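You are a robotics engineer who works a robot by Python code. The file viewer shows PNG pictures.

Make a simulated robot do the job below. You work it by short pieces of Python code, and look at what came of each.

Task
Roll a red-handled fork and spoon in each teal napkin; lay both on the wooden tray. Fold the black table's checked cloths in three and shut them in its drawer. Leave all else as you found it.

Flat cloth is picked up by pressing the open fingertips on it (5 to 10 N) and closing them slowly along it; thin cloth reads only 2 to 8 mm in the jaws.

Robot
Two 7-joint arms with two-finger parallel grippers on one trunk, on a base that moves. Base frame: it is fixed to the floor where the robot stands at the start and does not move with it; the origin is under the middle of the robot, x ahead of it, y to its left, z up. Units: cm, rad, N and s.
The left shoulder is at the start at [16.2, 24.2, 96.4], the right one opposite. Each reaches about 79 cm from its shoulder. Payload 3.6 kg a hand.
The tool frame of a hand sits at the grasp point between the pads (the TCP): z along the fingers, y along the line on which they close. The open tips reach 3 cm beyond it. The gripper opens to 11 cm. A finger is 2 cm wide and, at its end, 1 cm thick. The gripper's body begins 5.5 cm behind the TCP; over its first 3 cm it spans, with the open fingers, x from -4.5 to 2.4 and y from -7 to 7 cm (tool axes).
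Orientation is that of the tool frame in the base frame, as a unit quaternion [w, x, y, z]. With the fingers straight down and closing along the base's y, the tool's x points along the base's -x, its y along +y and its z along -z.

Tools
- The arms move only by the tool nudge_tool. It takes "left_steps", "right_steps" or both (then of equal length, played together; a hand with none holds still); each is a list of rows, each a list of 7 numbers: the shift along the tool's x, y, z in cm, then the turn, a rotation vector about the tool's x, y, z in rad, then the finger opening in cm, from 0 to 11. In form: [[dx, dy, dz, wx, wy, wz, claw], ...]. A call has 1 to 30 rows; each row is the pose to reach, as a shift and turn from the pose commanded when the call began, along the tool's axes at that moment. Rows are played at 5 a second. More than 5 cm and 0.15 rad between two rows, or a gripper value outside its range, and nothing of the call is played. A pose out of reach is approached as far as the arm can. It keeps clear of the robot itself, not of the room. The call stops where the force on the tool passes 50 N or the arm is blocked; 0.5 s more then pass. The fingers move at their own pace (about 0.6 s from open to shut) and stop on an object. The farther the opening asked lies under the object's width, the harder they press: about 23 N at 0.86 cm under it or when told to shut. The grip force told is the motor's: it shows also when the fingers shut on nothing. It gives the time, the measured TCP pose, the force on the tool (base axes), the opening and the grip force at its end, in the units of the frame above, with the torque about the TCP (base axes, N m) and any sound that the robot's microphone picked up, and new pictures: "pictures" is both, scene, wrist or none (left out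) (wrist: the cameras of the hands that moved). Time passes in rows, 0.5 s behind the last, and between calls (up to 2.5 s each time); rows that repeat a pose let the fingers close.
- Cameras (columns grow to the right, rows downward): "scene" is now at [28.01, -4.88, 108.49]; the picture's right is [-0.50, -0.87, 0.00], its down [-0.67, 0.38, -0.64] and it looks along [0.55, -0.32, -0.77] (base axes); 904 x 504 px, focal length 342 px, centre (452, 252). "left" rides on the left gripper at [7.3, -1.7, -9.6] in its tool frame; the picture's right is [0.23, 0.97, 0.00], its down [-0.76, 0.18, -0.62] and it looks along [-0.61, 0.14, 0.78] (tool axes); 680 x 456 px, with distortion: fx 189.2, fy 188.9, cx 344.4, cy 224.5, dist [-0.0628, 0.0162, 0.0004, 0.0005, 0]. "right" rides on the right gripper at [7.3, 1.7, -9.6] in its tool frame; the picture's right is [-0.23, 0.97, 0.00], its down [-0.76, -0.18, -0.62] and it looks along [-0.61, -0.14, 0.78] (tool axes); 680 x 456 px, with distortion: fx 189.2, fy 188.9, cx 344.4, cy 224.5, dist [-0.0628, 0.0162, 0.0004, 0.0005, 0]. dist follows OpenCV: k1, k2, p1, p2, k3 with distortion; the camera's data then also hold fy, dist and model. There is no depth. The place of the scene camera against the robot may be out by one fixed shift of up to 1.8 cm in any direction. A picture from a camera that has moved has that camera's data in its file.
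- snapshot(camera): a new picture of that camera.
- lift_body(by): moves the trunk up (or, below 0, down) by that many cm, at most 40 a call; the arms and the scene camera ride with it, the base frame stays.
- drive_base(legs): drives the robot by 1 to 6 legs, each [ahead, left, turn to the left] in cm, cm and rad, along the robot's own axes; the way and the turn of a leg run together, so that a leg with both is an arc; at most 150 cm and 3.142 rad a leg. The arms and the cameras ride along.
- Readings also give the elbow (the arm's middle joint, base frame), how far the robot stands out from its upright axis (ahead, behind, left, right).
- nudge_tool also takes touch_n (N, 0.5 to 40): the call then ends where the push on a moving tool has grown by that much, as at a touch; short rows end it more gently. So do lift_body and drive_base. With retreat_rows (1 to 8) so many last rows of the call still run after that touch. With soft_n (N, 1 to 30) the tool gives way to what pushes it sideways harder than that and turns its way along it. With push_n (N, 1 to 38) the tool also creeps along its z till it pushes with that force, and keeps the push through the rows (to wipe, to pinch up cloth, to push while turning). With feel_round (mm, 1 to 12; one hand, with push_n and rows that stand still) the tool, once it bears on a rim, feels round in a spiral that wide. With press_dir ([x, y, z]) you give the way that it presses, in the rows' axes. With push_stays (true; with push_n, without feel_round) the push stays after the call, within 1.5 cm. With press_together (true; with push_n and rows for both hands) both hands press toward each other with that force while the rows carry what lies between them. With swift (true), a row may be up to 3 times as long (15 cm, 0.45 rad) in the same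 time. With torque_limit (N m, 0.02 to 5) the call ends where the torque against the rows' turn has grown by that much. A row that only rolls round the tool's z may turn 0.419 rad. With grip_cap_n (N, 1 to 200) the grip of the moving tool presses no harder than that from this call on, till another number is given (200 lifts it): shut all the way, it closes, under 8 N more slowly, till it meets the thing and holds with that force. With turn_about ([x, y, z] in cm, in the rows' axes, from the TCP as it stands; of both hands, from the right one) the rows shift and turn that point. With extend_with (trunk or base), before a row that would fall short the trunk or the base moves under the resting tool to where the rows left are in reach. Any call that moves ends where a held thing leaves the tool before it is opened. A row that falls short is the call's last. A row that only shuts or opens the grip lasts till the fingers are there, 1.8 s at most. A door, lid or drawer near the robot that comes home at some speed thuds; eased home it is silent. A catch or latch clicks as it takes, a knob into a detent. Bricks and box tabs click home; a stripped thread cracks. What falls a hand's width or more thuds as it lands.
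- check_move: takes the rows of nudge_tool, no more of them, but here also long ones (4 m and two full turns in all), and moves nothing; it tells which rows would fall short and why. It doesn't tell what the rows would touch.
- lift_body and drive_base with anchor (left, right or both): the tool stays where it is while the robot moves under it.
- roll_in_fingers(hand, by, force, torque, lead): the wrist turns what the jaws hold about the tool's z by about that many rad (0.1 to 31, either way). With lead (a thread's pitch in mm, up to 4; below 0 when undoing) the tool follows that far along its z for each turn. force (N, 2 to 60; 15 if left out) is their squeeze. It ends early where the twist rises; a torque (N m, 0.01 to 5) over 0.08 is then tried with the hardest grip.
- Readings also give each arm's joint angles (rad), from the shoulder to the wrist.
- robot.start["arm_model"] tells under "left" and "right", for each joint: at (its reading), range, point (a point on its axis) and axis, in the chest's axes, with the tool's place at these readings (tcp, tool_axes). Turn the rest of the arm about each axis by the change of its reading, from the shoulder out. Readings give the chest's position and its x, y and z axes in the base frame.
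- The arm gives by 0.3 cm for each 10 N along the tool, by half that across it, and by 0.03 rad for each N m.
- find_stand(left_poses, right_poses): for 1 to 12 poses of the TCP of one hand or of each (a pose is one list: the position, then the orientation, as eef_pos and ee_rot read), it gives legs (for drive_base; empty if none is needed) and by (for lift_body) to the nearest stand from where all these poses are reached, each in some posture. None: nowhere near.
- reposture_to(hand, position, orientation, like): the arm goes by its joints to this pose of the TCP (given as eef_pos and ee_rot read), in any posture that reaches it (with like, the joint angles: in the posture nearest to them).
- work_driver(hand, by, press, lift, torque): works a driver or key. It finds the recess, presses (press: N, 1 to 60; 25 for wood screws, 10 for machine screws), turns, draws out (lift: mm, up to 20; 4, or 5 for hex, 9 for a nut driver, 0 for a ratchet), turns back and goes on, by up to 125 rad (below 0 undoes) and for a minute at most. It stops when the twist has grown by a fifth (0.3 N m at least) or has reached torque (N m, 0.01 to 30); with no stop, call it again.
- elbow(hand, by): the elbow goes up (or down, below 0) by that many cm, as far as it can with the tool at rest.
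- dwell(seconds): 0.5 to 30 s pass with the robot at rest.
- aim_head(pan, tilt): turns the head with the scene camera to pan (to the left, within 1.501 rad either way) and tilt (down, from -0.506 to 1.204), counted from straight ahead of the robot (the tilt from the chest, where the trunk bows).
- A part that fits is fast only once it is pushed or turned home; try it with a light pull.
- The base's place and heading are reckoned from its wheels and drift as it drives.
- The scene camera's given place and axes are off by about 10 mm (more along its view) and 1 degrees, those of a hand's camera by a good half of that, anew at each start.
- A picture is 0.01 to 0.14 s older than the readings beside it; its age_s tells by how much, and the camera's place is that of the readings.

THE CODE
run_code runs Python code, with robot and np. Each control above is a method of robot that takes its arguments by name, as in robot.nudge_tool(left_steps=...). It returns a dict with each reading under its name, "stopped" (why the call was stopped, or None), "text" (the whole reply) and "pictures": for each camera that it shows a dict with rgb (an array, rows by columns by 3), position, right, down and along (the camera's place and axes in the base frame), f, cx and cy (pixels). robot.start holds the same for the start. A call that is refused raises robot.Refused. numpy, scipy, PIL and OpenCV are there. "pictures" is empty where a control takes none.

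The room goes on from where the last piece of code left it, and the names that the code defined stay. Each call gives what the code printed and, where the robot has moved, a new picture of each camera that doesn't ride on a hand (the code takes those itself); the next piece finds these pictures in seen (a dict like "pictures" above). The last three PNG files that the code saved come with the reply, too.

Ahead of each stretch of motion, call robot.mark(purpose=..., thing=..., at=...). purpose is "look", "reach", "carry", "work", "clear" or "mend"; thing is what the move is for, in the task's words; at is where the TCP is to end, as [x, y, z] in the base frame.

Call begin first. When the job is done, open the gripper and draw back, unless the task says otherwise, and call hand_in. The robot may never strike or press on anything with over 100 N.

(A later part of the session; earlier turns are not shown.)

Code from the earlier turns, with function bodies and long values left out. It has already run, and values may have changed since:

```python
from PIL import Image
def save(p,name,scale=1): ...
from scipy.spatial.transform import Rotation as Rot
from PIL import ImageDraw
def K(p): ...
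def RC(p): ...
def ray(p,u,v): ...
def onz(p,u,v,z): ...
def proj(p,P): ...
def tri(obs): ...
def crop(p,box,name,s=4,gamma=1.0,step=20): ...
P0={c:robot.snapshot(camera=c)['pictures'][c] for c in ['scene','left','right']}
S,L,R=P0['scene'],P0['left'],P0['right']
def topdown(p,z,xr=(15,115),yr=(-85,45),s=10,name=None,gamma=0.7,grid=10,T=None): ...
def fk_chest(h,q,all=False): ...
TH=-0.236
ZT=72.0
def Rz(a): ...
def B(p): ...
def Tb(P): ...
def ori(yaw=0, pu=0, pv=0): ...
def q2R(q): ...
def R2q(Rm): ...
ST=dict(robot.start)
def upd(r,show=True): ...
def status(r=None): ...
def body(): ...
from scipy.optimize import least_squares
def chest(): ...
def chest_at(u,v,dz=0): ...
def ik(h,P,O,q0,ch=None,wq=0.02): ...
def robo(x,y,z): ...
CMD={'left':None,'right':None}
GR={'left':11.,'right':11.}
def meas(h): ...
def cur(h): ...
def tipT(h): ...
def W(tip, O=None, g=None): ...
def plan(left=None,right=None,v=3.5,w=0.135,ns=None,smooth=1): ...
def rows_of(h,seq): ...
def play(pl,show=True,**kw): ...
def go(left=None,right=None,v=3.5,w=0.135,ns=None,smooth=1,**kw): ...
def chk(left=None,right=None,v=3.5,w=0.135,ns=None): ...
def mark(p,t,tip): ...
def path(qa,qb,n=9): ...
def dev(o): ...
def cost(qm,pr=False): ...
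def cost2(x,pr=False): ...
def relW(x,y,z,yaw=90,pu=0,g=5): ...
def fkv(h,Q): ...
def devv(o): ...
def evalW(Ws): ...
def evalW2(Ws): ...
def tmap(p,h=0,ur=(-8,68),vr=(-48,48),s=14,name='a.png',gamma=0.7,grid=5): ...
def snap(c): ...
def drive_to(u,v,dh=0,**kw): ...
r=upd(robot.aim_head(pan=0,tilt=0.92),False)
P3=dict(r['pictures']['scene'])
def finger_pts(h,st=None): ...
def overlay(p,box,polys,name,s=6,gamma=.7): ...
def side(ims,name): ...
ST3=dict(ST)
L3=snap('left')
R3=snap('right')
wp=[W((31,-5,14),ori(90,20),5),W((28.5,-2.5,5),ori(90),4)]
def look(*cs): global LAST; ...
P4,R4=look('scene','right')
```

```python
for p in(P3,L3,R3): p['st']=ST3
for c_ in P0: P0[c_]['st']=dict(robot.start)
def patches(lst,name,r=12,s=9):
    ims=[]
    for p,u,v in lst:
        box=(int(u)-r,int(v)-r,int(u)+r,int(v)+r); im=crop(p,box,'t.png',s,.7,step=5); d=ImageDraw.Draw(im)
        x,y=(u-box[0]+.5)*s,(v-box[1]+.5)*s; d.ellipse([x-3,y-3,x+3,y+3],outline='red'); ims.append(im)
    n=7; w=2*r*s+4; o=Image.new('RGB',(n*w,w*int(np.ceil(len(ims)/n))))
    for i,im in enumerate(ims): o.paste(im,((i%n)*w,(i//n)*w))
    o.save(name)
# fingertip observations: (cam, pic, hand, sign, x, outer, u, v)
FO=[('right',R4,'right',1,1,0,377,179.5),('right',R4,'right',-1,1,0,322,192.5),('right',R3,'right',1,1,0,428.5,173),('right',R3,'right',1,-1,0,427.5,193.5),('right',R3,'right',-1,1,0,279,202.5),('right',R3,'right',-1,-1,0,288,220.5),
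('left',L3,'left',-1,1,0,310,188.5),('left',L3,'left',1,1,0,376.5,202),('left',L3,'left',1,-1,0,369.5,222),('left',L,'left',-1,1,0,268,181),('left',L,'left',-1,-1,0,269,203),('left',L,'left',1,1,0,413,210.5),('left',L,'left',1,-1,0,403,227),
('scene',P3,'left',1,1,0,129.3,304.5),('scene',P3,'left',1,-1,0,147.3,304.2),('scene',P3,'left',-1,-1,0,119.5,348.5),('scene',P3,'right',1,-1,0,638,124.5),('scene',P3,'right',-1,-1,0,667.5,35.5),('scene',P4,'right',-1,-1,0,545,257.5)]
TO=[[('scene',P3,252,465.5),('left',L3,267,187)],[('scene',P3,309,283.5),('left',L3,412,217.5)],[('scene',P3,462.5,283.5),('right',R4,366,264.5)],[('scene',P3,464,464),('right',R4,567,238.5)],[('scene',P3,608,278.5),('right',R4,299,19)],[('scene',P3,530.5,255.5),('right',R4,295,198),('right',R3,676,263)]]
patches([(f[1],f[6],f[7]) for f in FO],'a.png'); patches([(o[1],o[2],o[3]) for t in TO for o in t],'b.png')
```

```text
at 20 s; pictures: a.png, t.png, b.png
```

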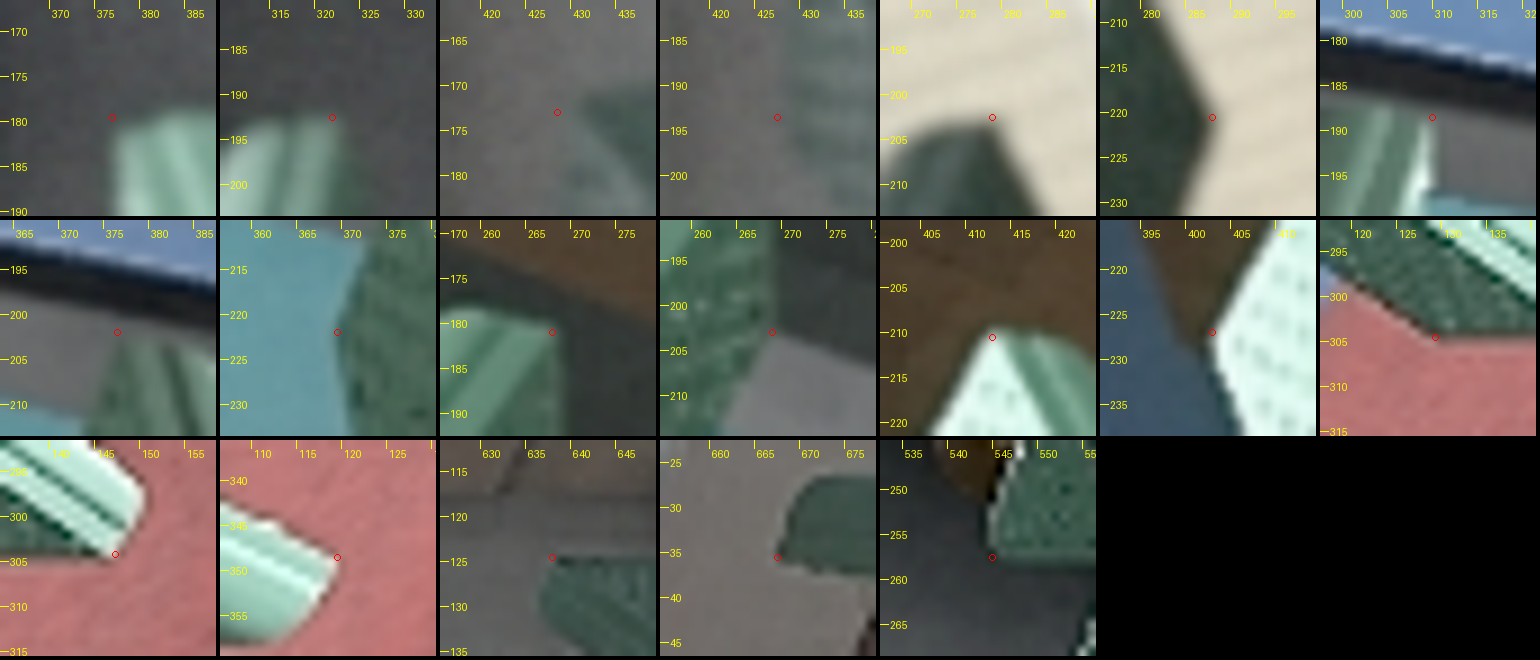

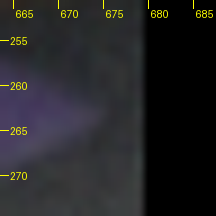

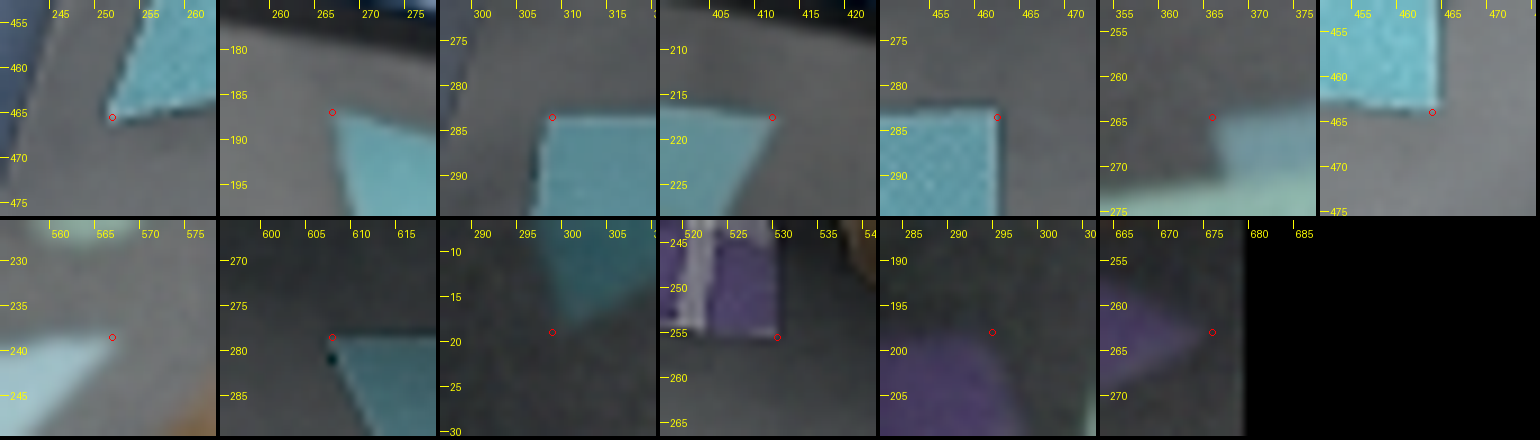

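```python
FO[0]=FO[0][:6]+(377,181);FO[1]=FO[1][:6]+(322.5,193);FO[2]=FO[2][:6]+(429,173.3);FO[3]=FO[3][:6]+(428.5,194)
TO[4][1]=('right',R4,300,18.5); TO[5][1]=('right',R4,294,198.5)
CAL={c:np.zeros(6) for c in['scene','left','right']}
def cal(p,c,x=None):
    x=CAL[c] if x is None else x; Rc=RC(p); q=dict(p)
    q['position']=np.array(p['position'])+Rc@x[:3]; Rn=Rc@Rot.from_rotvec(x[3:]).as_matrix()
    q['right'],q['down'],q['along']=Rn.T; return q
def fpt(st,h,s,x,outer):
    return np.array(st[h+'_eef_pos'])+q2R(st[h+'_ee_rot'])@np.array([x*0.98,s*(st[h+'_gripper_width']/2+outer),3])
TOUCH=[]; HT=0.
def bundle(pr=True):
    global HT
    ix={'scene':0,'left':6,'right':12}
    def f(x):
        r=[]; cam=lambda c,p:cal(p,c,x[ix[c]:ix[c]+6])
        for c,p,h,s,xx,ou,u,v in FO: r+=list((proj(cam(c,p),fpt(p['st'],h,s,xx,ou))[0]-[u,v])/(2.0 if c=='scene' else 0.7))
        for k,t in enumerate(TO):
            P=x[19+3*k:22+3*k]
            for c,p,u,v in t: r+=list((proj(cam(c,p),P)[0]-[u,v])/(1.0 if c=='scene' else 1.5))
            r.append((P[2]-ZT-x[18]-0.15)/(0.1 if k!=5 else 1))
        for z in TOUCH: r.append((x[18]-z)/0.2)
        r+=list(x[:3]/1.2)+list(x[3:6]/.013)+list(x[6:9]/.5)+list(x[9:12]/.009)+list(x[12:15]/.5)+list(x[15:18]/.009)
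        return np.array(r)
    x0=np.r_[np.zeros(19),np.concatenate([onz(t[0][1],t[0][2],t[0][3],ZT) for t in TO])]
    s=least_squares(f,x0); x=s.x
    for c in ix: CAL[c]=x[ix[c]:ix[c]+6]
    HT=x[18]
    if pr:
        for c in ix: print(c,CAL[c][:3],np.degrees(CAL[c][3:]))
        print('table h',HT,'cost',s.cost); print(s.fun[:2*len(FO)].reshape(-1,2).T); print(s.fun[2*len(FO):]); print(Tb(x[19:].reshape(-1,3)))
bundle()
side([tmap(cal(P3,'scene'),HT+1,ur=(-4,38),vr=(-18,16),s=20,grid=2),tmap(cal(R4,'right'),HT+1,ur=(-4,38),vr=(-18,16),s=20,grid=2)],'a.png')
```

```text
scene [0.86 0.37 1.06] [0.72 0.12 0.03]
left [ 0.06 -0.56  0.04] [0.42 0.44 0.28]
right [-0.75 -0.16  0.46] [-0.48  0.52 -0.26]
table h -0.5877592889050929 cost 33.575878373717025
[[ 0.54  1.46 -0.62 -1.71 -0.88  0.82 -0.43 -1.2  -2.33  1.38  0.18  1.35  0.93 -0.4  -0.62 -0.02  0.53 -0.11  0.87]
 [ 0.91 -0.78 -2.54  2.68 -1.38  1.31  0.89  0.44  0.4  -1.41  0.48 -1.92  1.54  0.32  0.46 -0.14 -0.41  0.43  0.  ]]
[ 0.26  0.06  0.06 -0.6   0.21  0.63  0.21  0.26 -1.17  0.39  0.54 -0.7   0.85  0.88 -0.58 -0.45 -0.44  0.69 -0.47 -0.19 -0.65  0.53 -0.21 -0.2   0.2  -0.03
  0.   -0.21  0.18  0.09  0.02 -0.22  0.72  0.31  0.88  0.96  0.16  0.04  0.13 -1.13  0.08  0.81  0.86  0.55 -1.51 -0.32  0.91 -0.93  1.   -0.51]
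[[  1.54  40.22  -0.42]
 [ 29.03  39.68  -0.4 ]
 [ 29.05  12.48  -0.5 ]
 [  1.52  13.22  -0.46]
 [ 29.59 -13.42  -0.42]
 [ 35.19  -0.5   -0.66]]
at 20 s; pictures: a.png
```

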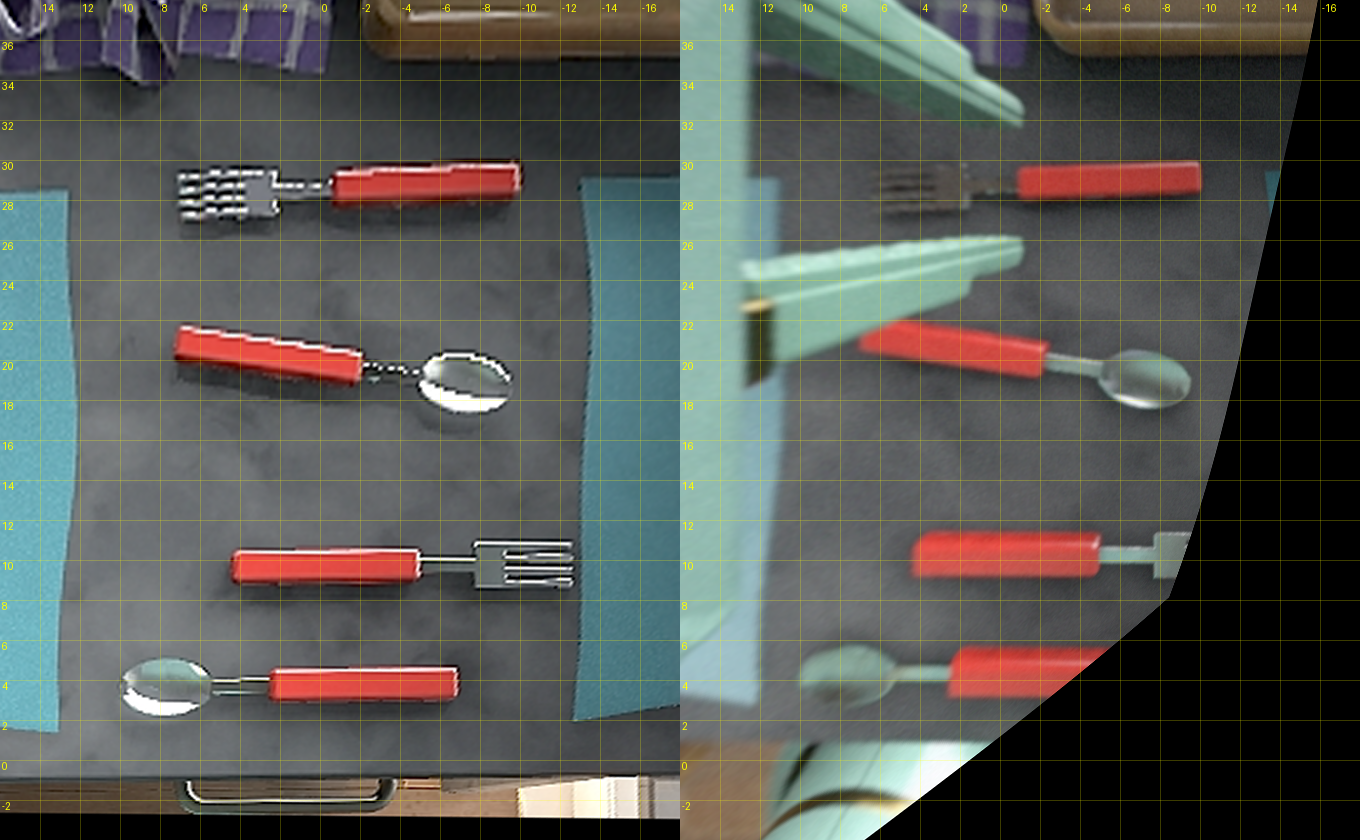

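```python
mark('reach','red-handled fork',(28.95,-3.6,-0.4))
go(right=[W((28.95,-3.6,1.0),ori(92),4),W((28.95,-3.6,-1.4))],v=[2,0.4],touch_n=2.5,smooth=0)
```

```text
t 23.2 stopped: stopped in row 8 (right hand): the force on the tool changed by as much as was asked; the commanded pose now lies on the row's line, as far along as the tool got
  l tcp [12.54 49.78 20.05] tip [12.55 49.78 17.05] z [ 0. -0. -1.] x [ 0.01  1.   -0.  ] F [0.29 0.07 0.2 ] w 5.0 gf 0.0 elb [-7.87 70.39 40.39] q [ 1.98  1.44 -1.81  2.33  2.14 -1.84 -0.1 ]
  r tcp [28.99 -3.54  2.74] tip [28.99 -3.54 -0.26] z [ 0.  0. -1.] x [ 0.03 -1.    0.  ] F [ 0.39 -0.32  1.2 ] w 3.9 gf 0.1 elb [  8.18 -23.33  25.4 ] q [ 1.21  0.58 -1.28  1.49  1.67 -1.8  -0.19]
  extra {"right joints allow a turn about the tool's z of": [3.142, -2.793], 'stopped in row 8 (right hand)': "the force on the tool changed by as much as was asked; the commanded pose now lies on the row's line, as far along as the tool got"}
at 23 s; pictures: scene
```

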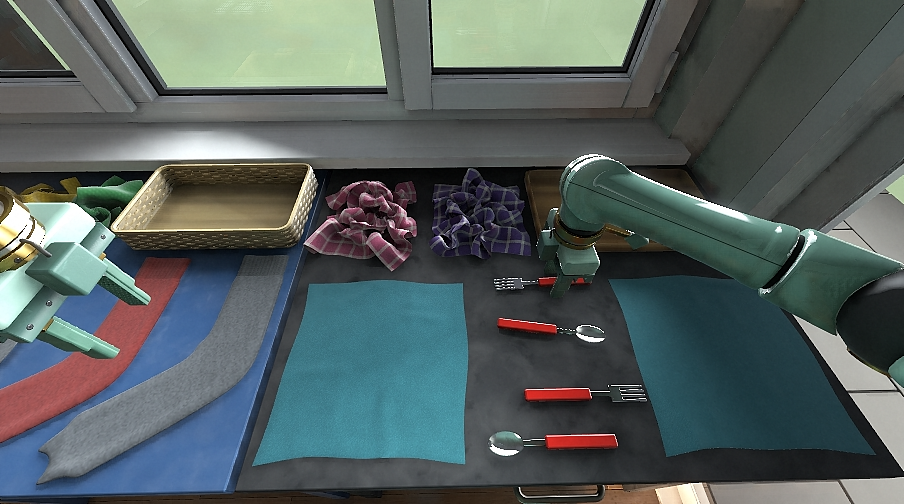

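```python
TOUCH.append(-0.27); bundle(False); print(HT)
R5=look('right')
go(right=[W((28.97,-3.6,0.0),ori(92),0.6),W(None,None,0.6)],ns=[2,2],smooth=0)
R6=look('right')
mark('carry','red-handled fork',(19.8,24.3,0.2))
go(right=[W((28.5,-2,4)),W((20.3,22.5,4.5),ori(90)),W((19.8,24.3,2.0))],v=[2,4,1.5])
P7,R7=look('scene','right')
side([crop(R5,(220,0,480,280),'t.png',2.5),crop(R6,(220,0,480,280),'t.png',2.5),crop(R7,(220,0,480,280),'t.png',2.5)],'a.png')
overlay(cal(P7,'scene'),(290,250,500,400),finger_pts('right'),'b.png',6)
import os; os.remove('t.png')
```

```text
-0.4583541983423891
t 24.0 stopped: None
  l tcp [12.56 49.78 20.04] tip [12.57 49.77 17.04] z [ 0. -0. -1.] x [ 0.01  1.   -0.  ] F [ 0.44 -0.1   0.1 ] w 5.0 gf 0.0 elb [-7.87 70.39 40.39] q [ 1.98  1.44 -1.81  2.33  2.14 -1.84 -0.1 ]
  r tcp [28.95 -3.61  2.94] tip [28.94 -3.61 -0.06] z [-0. -0. -1.] x [ 0.04 -1.    0.  ] F [ 0.02 -0.1   0.1 ] w 1.6 gf 22.9 elb [  8.12 -23.45  25.5 ] q [ 1.22  0.58 -1.28  1.5   1.67 -1.8  -0.19]
  extra {'left_mean force': [0.34, -0.13, 0.12], 'right_mean force': [0.0, 0.0, 0.1], "right joints allow a turn about the tool's z of": [3.142, -2.793]}
t 27.1 stopped: None
  l tcp [12.56 49.79 20.04] tip [12.57 49.78 17.04] z [ 0. -0. -1.] x [ 0.01  1.   -0.  ] F [ 0.17 -0.27 -0.1 ] w 5.0 gf 0.0 elb [-7.86 70.4  40.51] q [ 1.98  1.44 -1.81  2.33  2.14 -1.84 -0.1 ]
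  r tcp [19.6  24.29  4.98] tip [19.6  24.3   1.98] z [-0.  0. -1.] x [ 0.01 -1.   -0.  ] F [-0.07 -0.12  0.  ] w 1.6 gf 22.9 elb [12.09 -3.69 25.51] q [ 1.3  -0.07 -1.49  1.36  1.69 -1.91  0.43]
  extra {"right joints allow a turn about the tool's z of": [2.618, -3.316]}
at 27 s; pictures: scene, a.png, b.png
```

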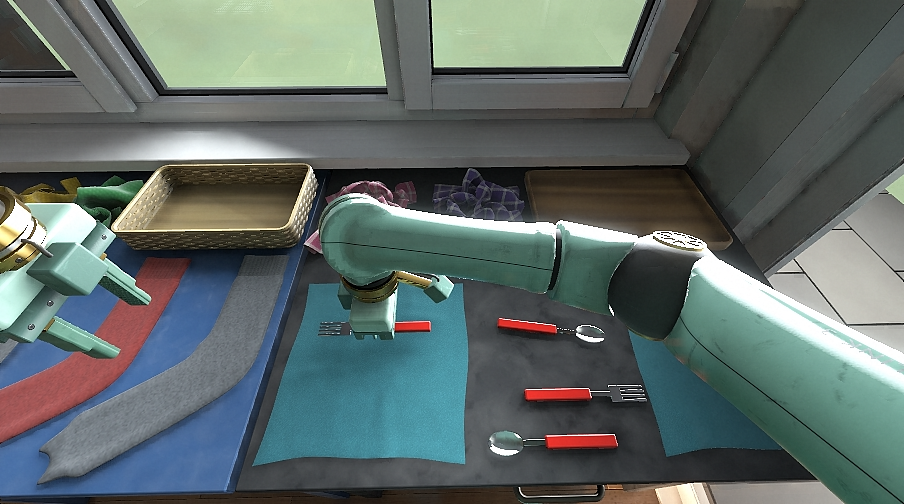

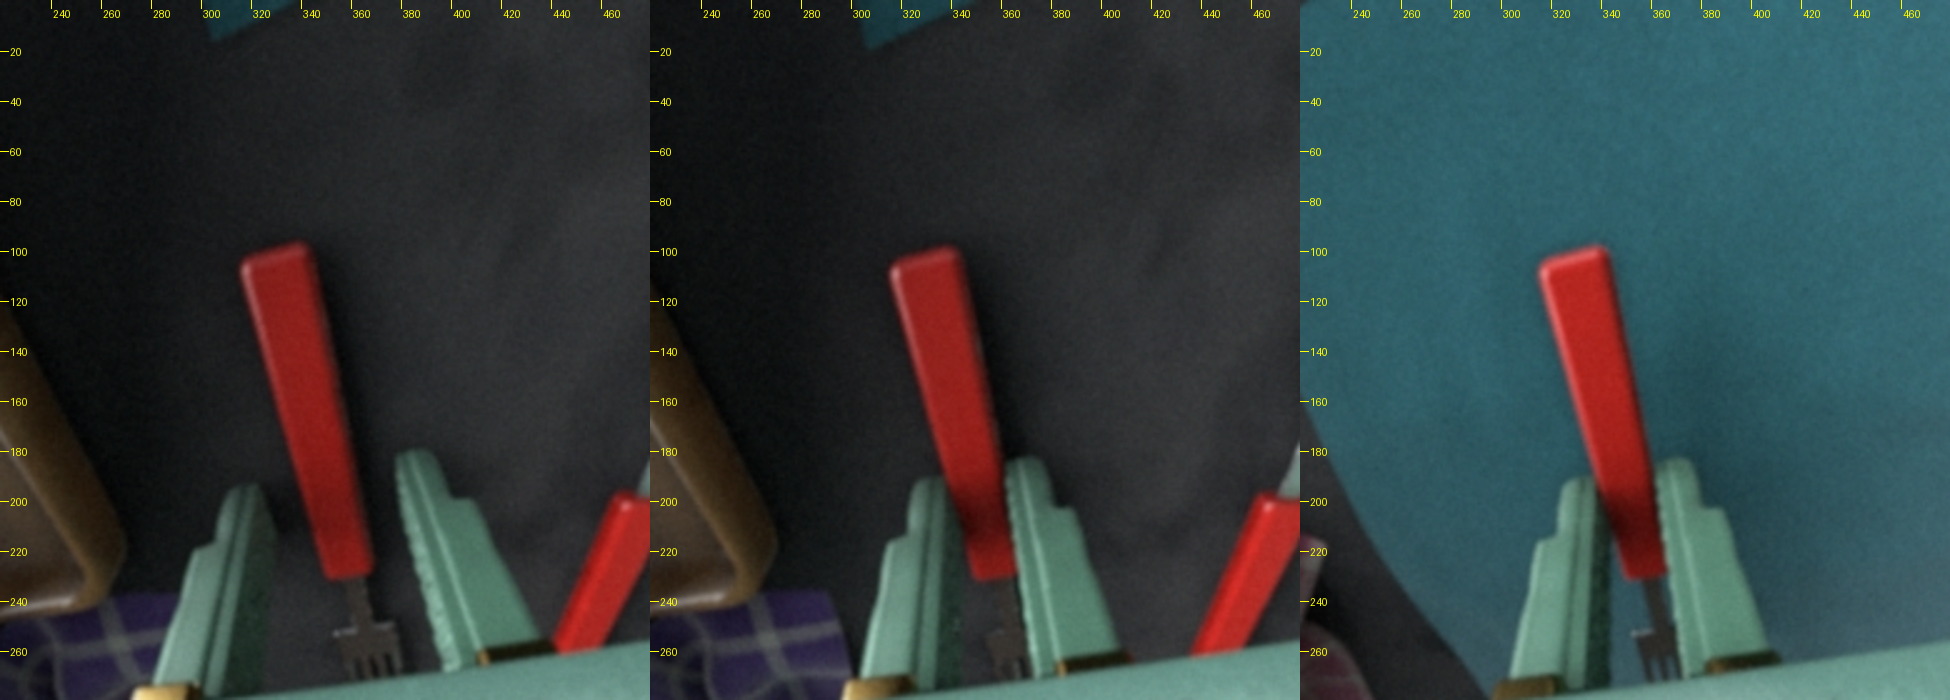

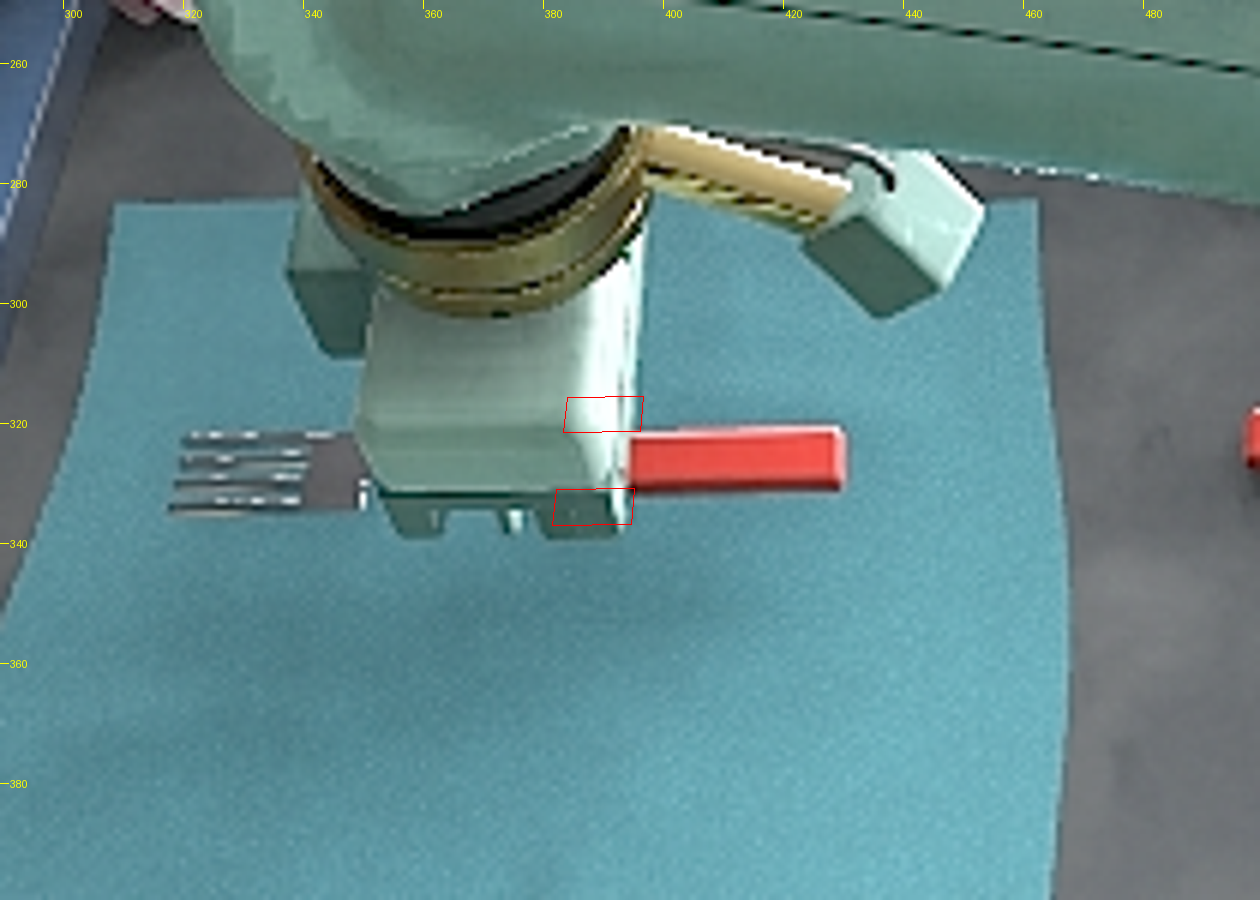

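```python
def status(r=None,hs=('left','right')):
    r=r or ST
    print('t',r.get('clock'),'stopped:',r.get('stopped'))
    for h in hs:
        Rm=Rz(TH).T@q2R(r[h+'_ee_rot']); 
        print(' ',h[0],'tip',Tb(np.array(r[h+'_eef_pos'])+3*q2R(r[h+'_ee_rot'])[:,2]),'z',Rm[:,2],'x',Rm[:,0],'F',np.array(r[h+'_force'])@Rz(TH),'w',r[h+'_gripper_width'],'gf',r[h+'_finger_force'],'elb',Tb(r[h+'_elbow']).round(0),'q',np.array(r[h+'_joint angles']).round(1))
    ex={k:v for k,v in r.items() if k not in set(robot.start.keys())|{'text'} and 'joints allow' not in k and not k.startswith('stopped')}
    if ex: print('  extra',ex)
_crop=crop
def crop(p,box,name=None,s=4,gamma=0.7,step=20):
    return _crop(p,box,name if name and name!='t.png' else '/tmp/t.jpg',s,gamma,step)
def overlay(p,box,polys,name=None,s=6,gamma=.7):
    im=crop(p,box,None,s,gamma); d=ImageDraw.Draw(im)
    for P in polys:
        uv=(proj(p,P)-np.array(box[:2])+.5)*s
        if len(uv)==1: d.ellipse([uv[0,0]-4,uv[0,1]-4,uv[0,0]+4,uv[0,1]+4],outline='red')
        else: d.line([tuple(x) for x in np.r_[uv,uv[:1]]],fill='red')
    if name: im.save(name)
    return im
def tmap(p,h=-0.3,ur=(-8,68),vr=(-48,48),s=14,name=None,gamma=0.7,grid=5):
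    return topdown(p,h,xr=ur,yr=vr,s=s,name=name,gamma=gamma,grid=grid,T=B)
def lk(*cs):
    o=[]
    for c in cs:
        p=snap(c); p['st']=dict(ST); q=cal(p,c); q['raw']=p; o.append(q)
    return o if len(o)>1 else o[0]
CMD['right']=None
go(right=[W((19.7,24.3,0.5)),W((19.7,24.3,-0.5))],v=[1,0.4],touch_n=2,smooth=0)
placed1=tipT('right').copy()
mark('clear','red-handled fork',placed1+[0,0,4])
go(right=[W(placed1+[0,0,0.05],None,2.6),W(None,None,3.0),W(placed1+[0,0,3.5],None,3.5)],ns=[2,1,2],smooth=0,show=False)
R8=lk('right')
mark('reach','red-handled spoon',(3.85,-0.4,0))
go(right=[W((4.2,0.4,5),ori(90.5),3.8),W((3.85,-0.4,2.5))],v=[4,1.5])
P9,R9=lk('scene','right')
side([tmap(R8,0.7,ur=(10,30),vr=(12,40),s=25,grid=2),tmap(P9,0.7,ur=(10,30),vr=(12,40),s=25,grid=2)],'a.png')
side([crop(R9,(220,0,480,280),None,2.5),tmap(R9,0.6,ur=(-4,14),vr=(-12,14),s=30,grid=2)],'b.png')
```

```text
t 29.0 stopped: stopped in row 5 (right hand): the force on the tool changed by as much as was asked; the commanded pose now lies on the row's line, as far along as the tool got
  l tip [12.56 49.78 17.05] z [ 0. -0. -1.] x [ 0.01  1.   -0.  ] F [ 0.24 -0.15  0.  ] w 5.0 gf 0.1 elb [-8. 70. 41.] q [ 2.   1.4 -1.8  2.3  2.1 -1.8 -0.1]
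  r tip [19.74 24.27 -0.19] z [-0.  0. -1.] x [ 0.01 -1.   -0.  ] F [-0.05  0.19  0.8 ] w 1.6 gf 23.3 elb [11. -3. 24.] q [ 1.3 -0.1 -1.5  1.3  1.6 -1.9  0.4]
t 33.1 stopped: None
  l tip [12.56 49.77 17.04] z [ 0. -0. -1.] x [ 0.01  1.   -0.  ] F [ 0.26 -0.24  0.2 ] w 5.0 gf 0.0 elb [-8. 70. 41.] q [ 2.   1.4 -1.8  2.3  2.1 -1.8 -0.1]
  r tip [ 3.84 -0.39  2.57] z [ 0. -0. -1.] x [ 0.01 -1.    0.  ] F [-0.29 -0.07  0.4 ] w 3.88 gf 0.0 elb [  4. -29.  26.] q [ 1.2  0.8 -1.6  2.5  1.5 -1.9  0.7]
at 33 s; pictures: scene, a.png, b.png
```

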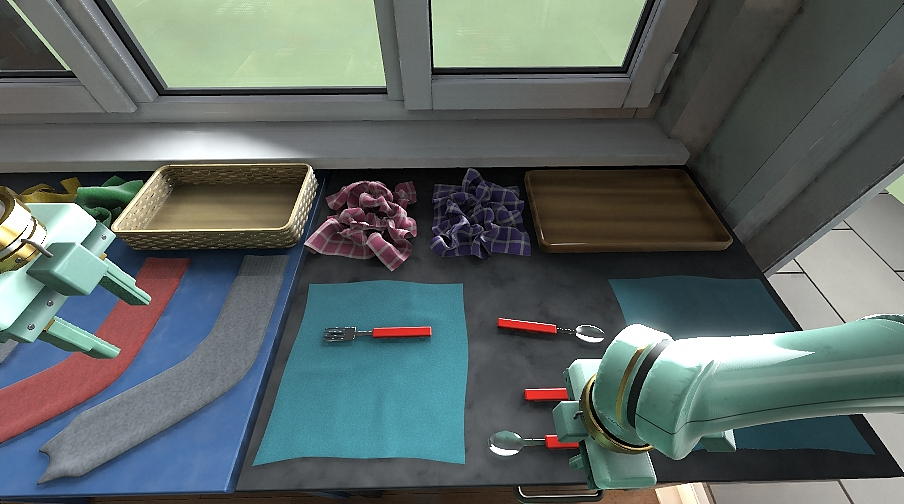

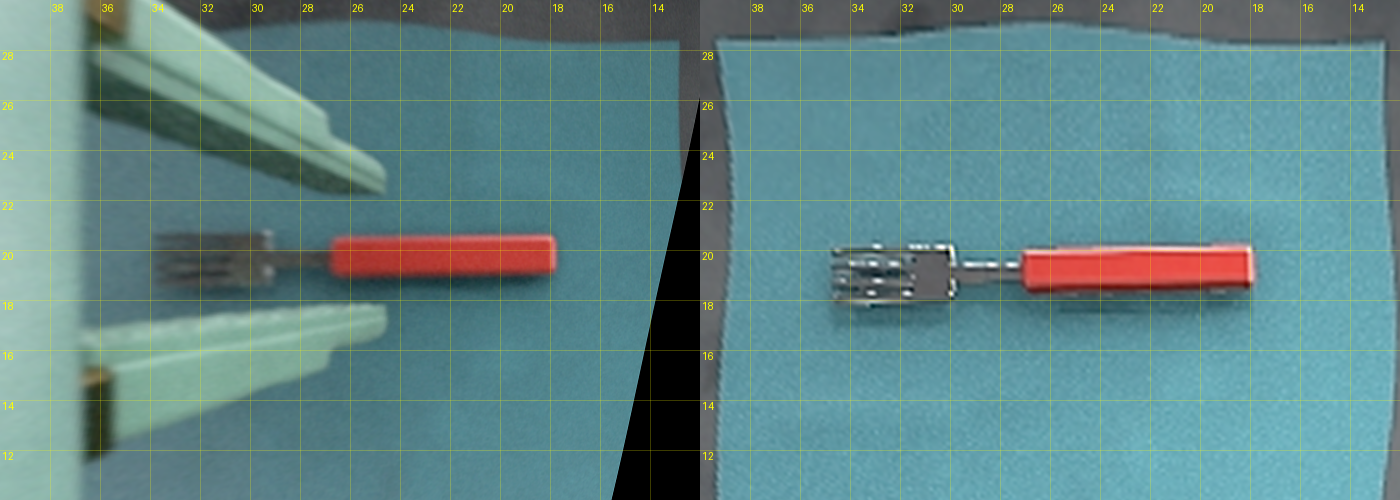

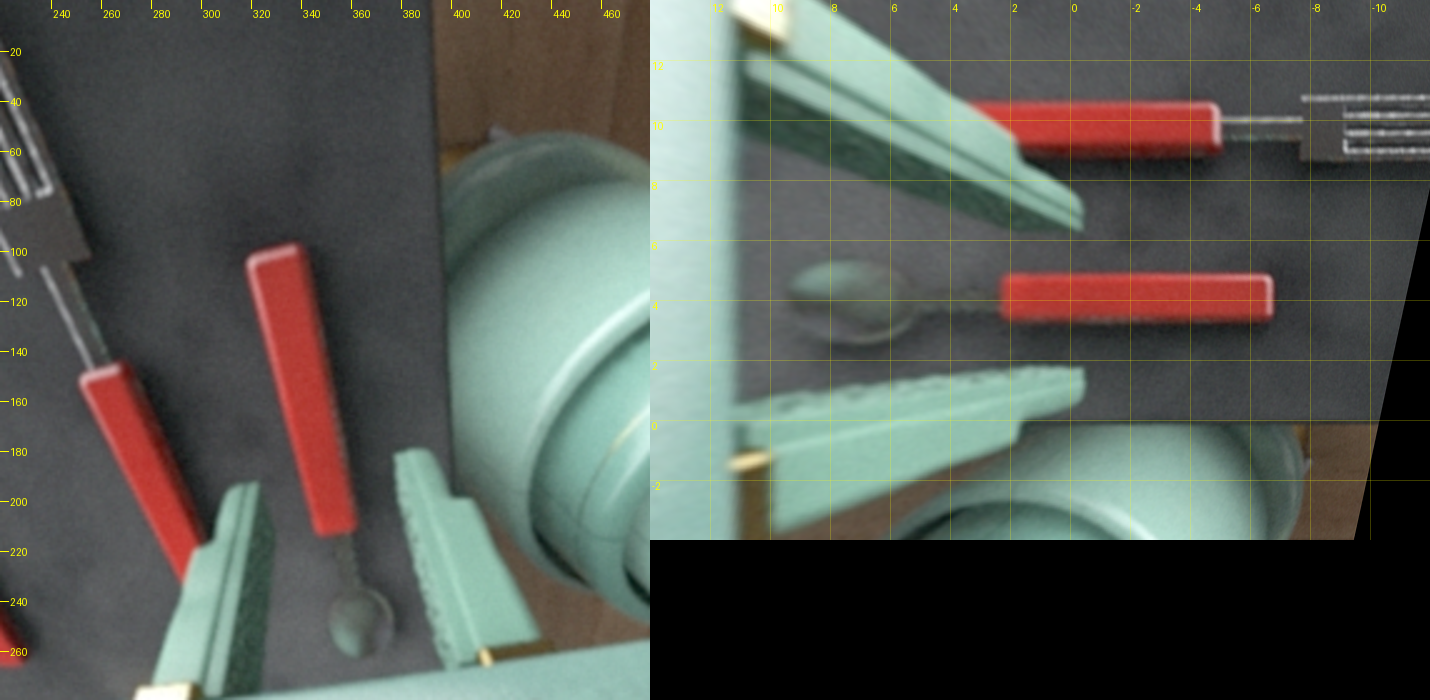

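```python
go(right=[W((4.05,-0.45,0.6),ori(90.2)),W((4.05,-0.45,-1.0))],v=[1,0.4],touch_n=2.5,smooth=0)
t=tipT('right').copy()
go(right=[W(t+[0,0,0.2],None,0.6),W(None,None,0.6)],ns=[2,2],smooth=0,show=False)
mark('carry','red-handled spoon',(19.74,24.3,0.9))
go(right=[W((5,1,4.5)),W((19.2,23.3,5),ori(90)),W((19.74,24.3,2.4))],v=[2,4,1.5])
P10,R10=lk('scene','right')
side([crop(R10,(260,40,440,280),None,4),crop(P10,(300,290,450,360),None,6)],'a.png')
```

```text
t 35.2 stopped: stopped in row 6 (right hand): the force on the tool changed by as much as was asked; the commanded pose now lies on the row's line, as far along as the tool got
  l tip [12.55 49.78 17.04] z [ 0. -0. -1.] x [ 0.01  1.   -0.  ] F [ 0.58 -0.27  0.2 ] w 5.0 gf 0.1 elb [-8. 70. 41.] q [ 2.   1.4 -1.8  2.3  2.1 -1.8 -0.1]
  r tip [ 4.04 -0.43 -0.26] z [-0. -0. -1.] x [ 0. -1.  0.] F [ 0.05 -0.19  2.2 ] w 3.88 gf 0.1 elb [  3. -29.  25.] q [ 1.1  0.8 -1.7  2.4  1.4 -1.9  0.6]
t 39.0 stopped: None
  l tip [12.57 49.78 17.04] z [ 0. -0. -1.] x [ 0.01  1.   -0.  ] F [ 0.26 -0.24  0.  ] w 5.0 gf 0.1 elb [-8. 70. 41.] q [ 2.   1.4 -1.8  2.3  2.1 -1.8 -0.1]
  r tip [19.7  24.34  2.43] z [ 0.  0. -1.] x [-0. -1. -0.] F [-0.19 -0.05 -0.2 ] w 1.6 gf 23.1 elb [12. -4. 26.] q [ 1.3 -0.1 -1.5  1.4  1.7 -1.9  0.4]
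at 39 s; pictures: scene, a.png
```

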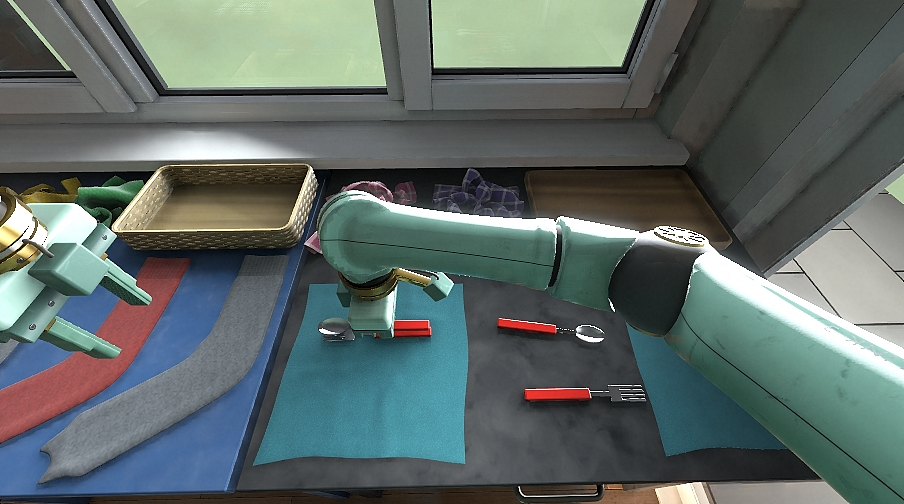

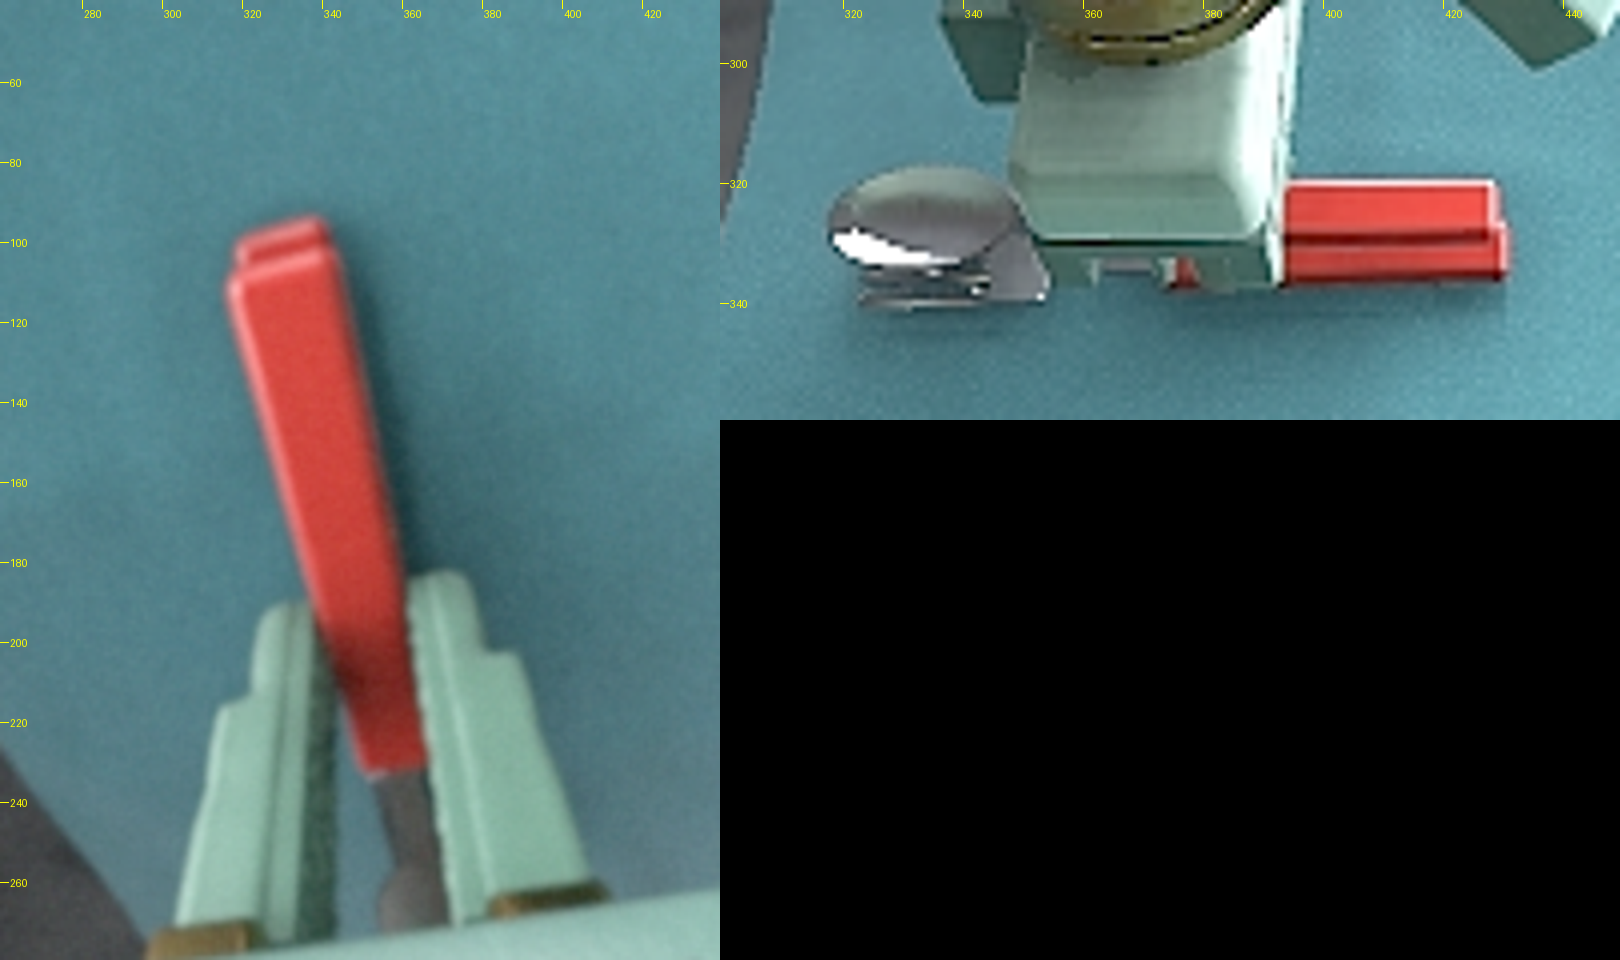

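```python
go(right=[W((19.72,24.3,1.3)),W((19.72,24.3,0.2))],v=[1,0.3],touch_n=1.5,smooth=0)
t=tipT('right').copy()
mark('clear','red-handled spoon',t+[0,0,3])
go(right=[W(t,None,2.2),W(None,None,2.8),W(t+[0,0,3.2],None,3.2)],ns=[2,1,2],smooth=0,show=False)
mark('reach','teal napkin',(26.6,19.3,0))
go(right=[W((26,19.5,4.5),ori(90),3.2),W((26.6,19.3,2.0))],left=[W((25.5,34.5,6),ori(-90),3.2),W((26.6,33.5,2.0))],v=[4,2])
P11,L11,R11=lk('scene','left','right')
side([tmap(L11,-0.2,ur=(14,34),vr=(16,44),s=25,grid=2),tmap(R11,-0.2,ur=(14,34),vr=(8,36),s=25,grid=2)],'a.png')
side([crop(L11,(140,0,540,300),None,2),crop(R11,(140,0,540,300),None,2)],'b.png')
```

```text
t 40.8 stopped: stopped in row 6 (right hand): the force on the tool changed by as much as was asked; the commanded pose now lies on the row's line, as far along as the tool got
  l tip [12.56 49.78 17.04] z [ 0. -0. -1.] x [ 0.01  1.   -0.  ] F [0.58 0.14 0.1 ] w 5.0 gf 0.1 elb [-8. 70. 41.] q [ 2.   1.4 -1.8  2.3  2.1 -1.8 -0.1]
  r tip [19.72 24.35  0.71] z [ 0.  0. -1.] x [ 0. -1. -0.] F [-0.12  0.07 -0.1 ] w 1.6 gf 22.6 elb [12. -3. 25.] q [ 1.3 -0.1 -1.5  1.3  1.6 -1.9  0.4]
t 45.5 stopped: None
  l tip [26.63 33.57  2.04] z [ 0.  0. -1.] x [-0.  1.  0.] F [ 0.26 -0.24  0.3 ] w 3.2 gf 0.1 elb [11. 56. 34.] q [ 1.6  0.6 -1.8  1.7  1.8 -1.5 -0.1]
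  r tip [26.56 19.26  1.92] z [ 0. -0. -1.] x [-0. -1.  0.] F [-0.02  0.1   0.2 ] w 3.25 gf 0.1 elb [13. -6. 26.] q [ 1.3  0.  -1.4  1.2  1.7 -1.9  0.2]
at 46 s; pictures: scene, a.png, b.png
```

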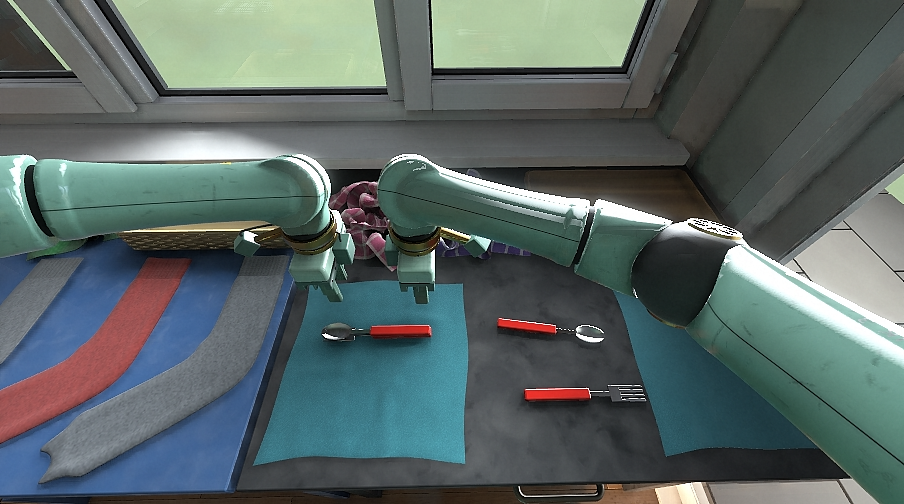

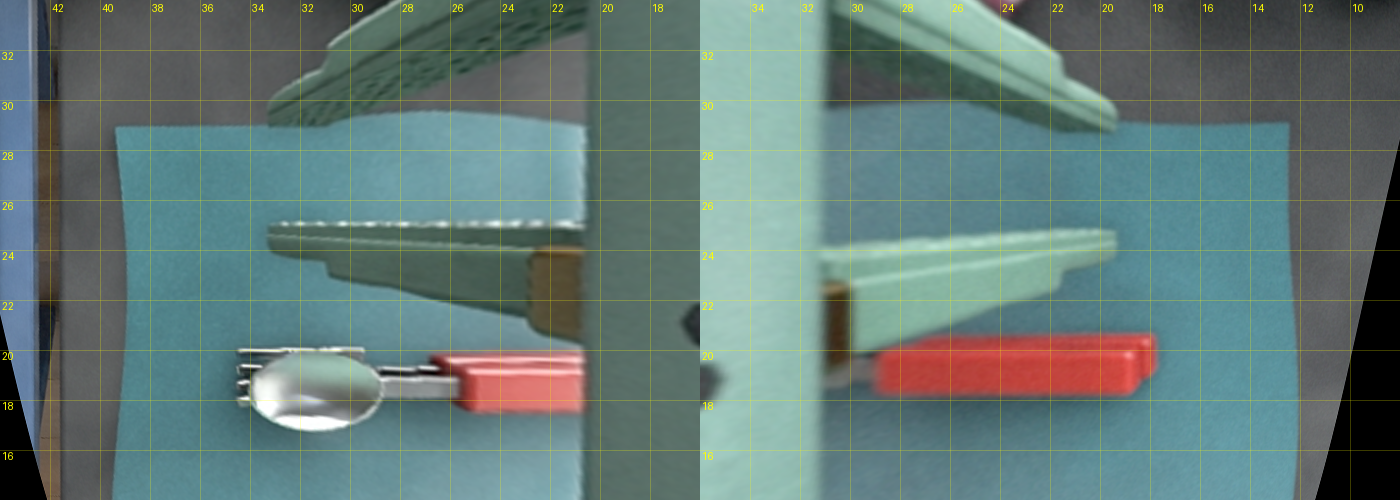

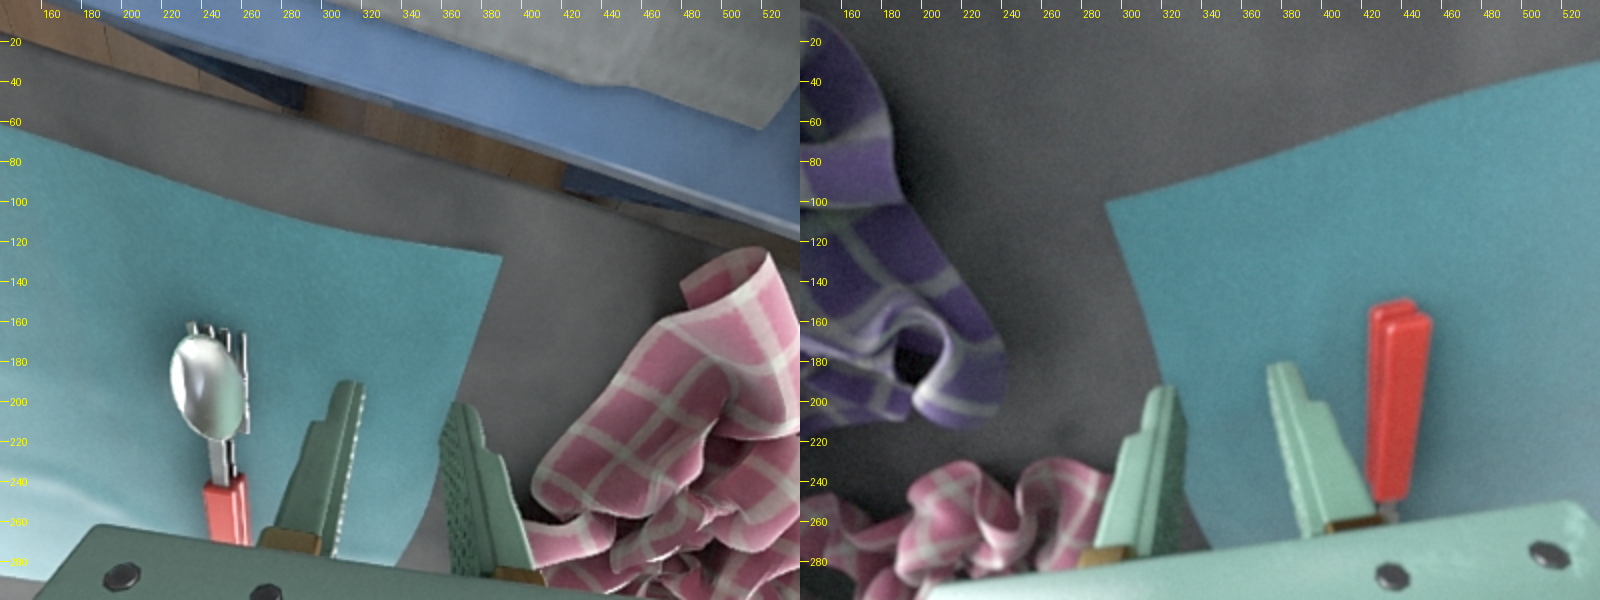

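```python
def pinch(hs,n=7,wait=4,step=0.45,end=0.0,hold=2):
    pl={}
    m=int(np.ceil(max(GR[h] for h in hs)/step))
    for h in hs:
        p,Rm=cur(h); g0=GR[h]
        pl[h]=[(p,Rm,g0)]*wait+[(p,Rm,g0+(end-g0)*(i+1)/m) for i in range(m)]+[(p,Rm,end)]*hold
    return play(pl,push_n=n)
go(right=[W((26.9,19.3,0.1))],left=[W((26.8,33.5,0.2))],v=1,show=False)
mark('work','teal napkin',(26.9,19.3,-0.3))
pinch(['left','right'])
P12,L12,R12=lk('scene','left','right')
side([crop(L12,(140,0,540,300),None,2),crop(R12,(140,0,540,300),None,2)],'b.png')
```

```text
t 50.6 stopped: None
  l tip [26.75 33.48  0.21] z [ 0.01  0.   -1.  ] x [-0.  1.  0.] F [-0.62 -1.28  7.2 ] w 0.2 gf 23.2 elb [11. 55. 33.] q [ 1.6  0.6 -1.8  1.6  1.8 -1.4 -0.1]
  r tip [26.87 19.3  -0.19] z [ 0.  0. -1.] x [ 0. -1. -0.] F [0.01 0.82 7.1 ] w 0.2 gf 23.7 elb [12. -5. 26.] q [ 1.3 -0.  -1.4  1.1  1.6 -1.8  0.1]
  extra {'left_mean force': [-0.21, 0.01, 6.64], 'right_mean force': [-0.1, -0.11, 6.39]}
at 51 s; pictures: scene, b.png
```

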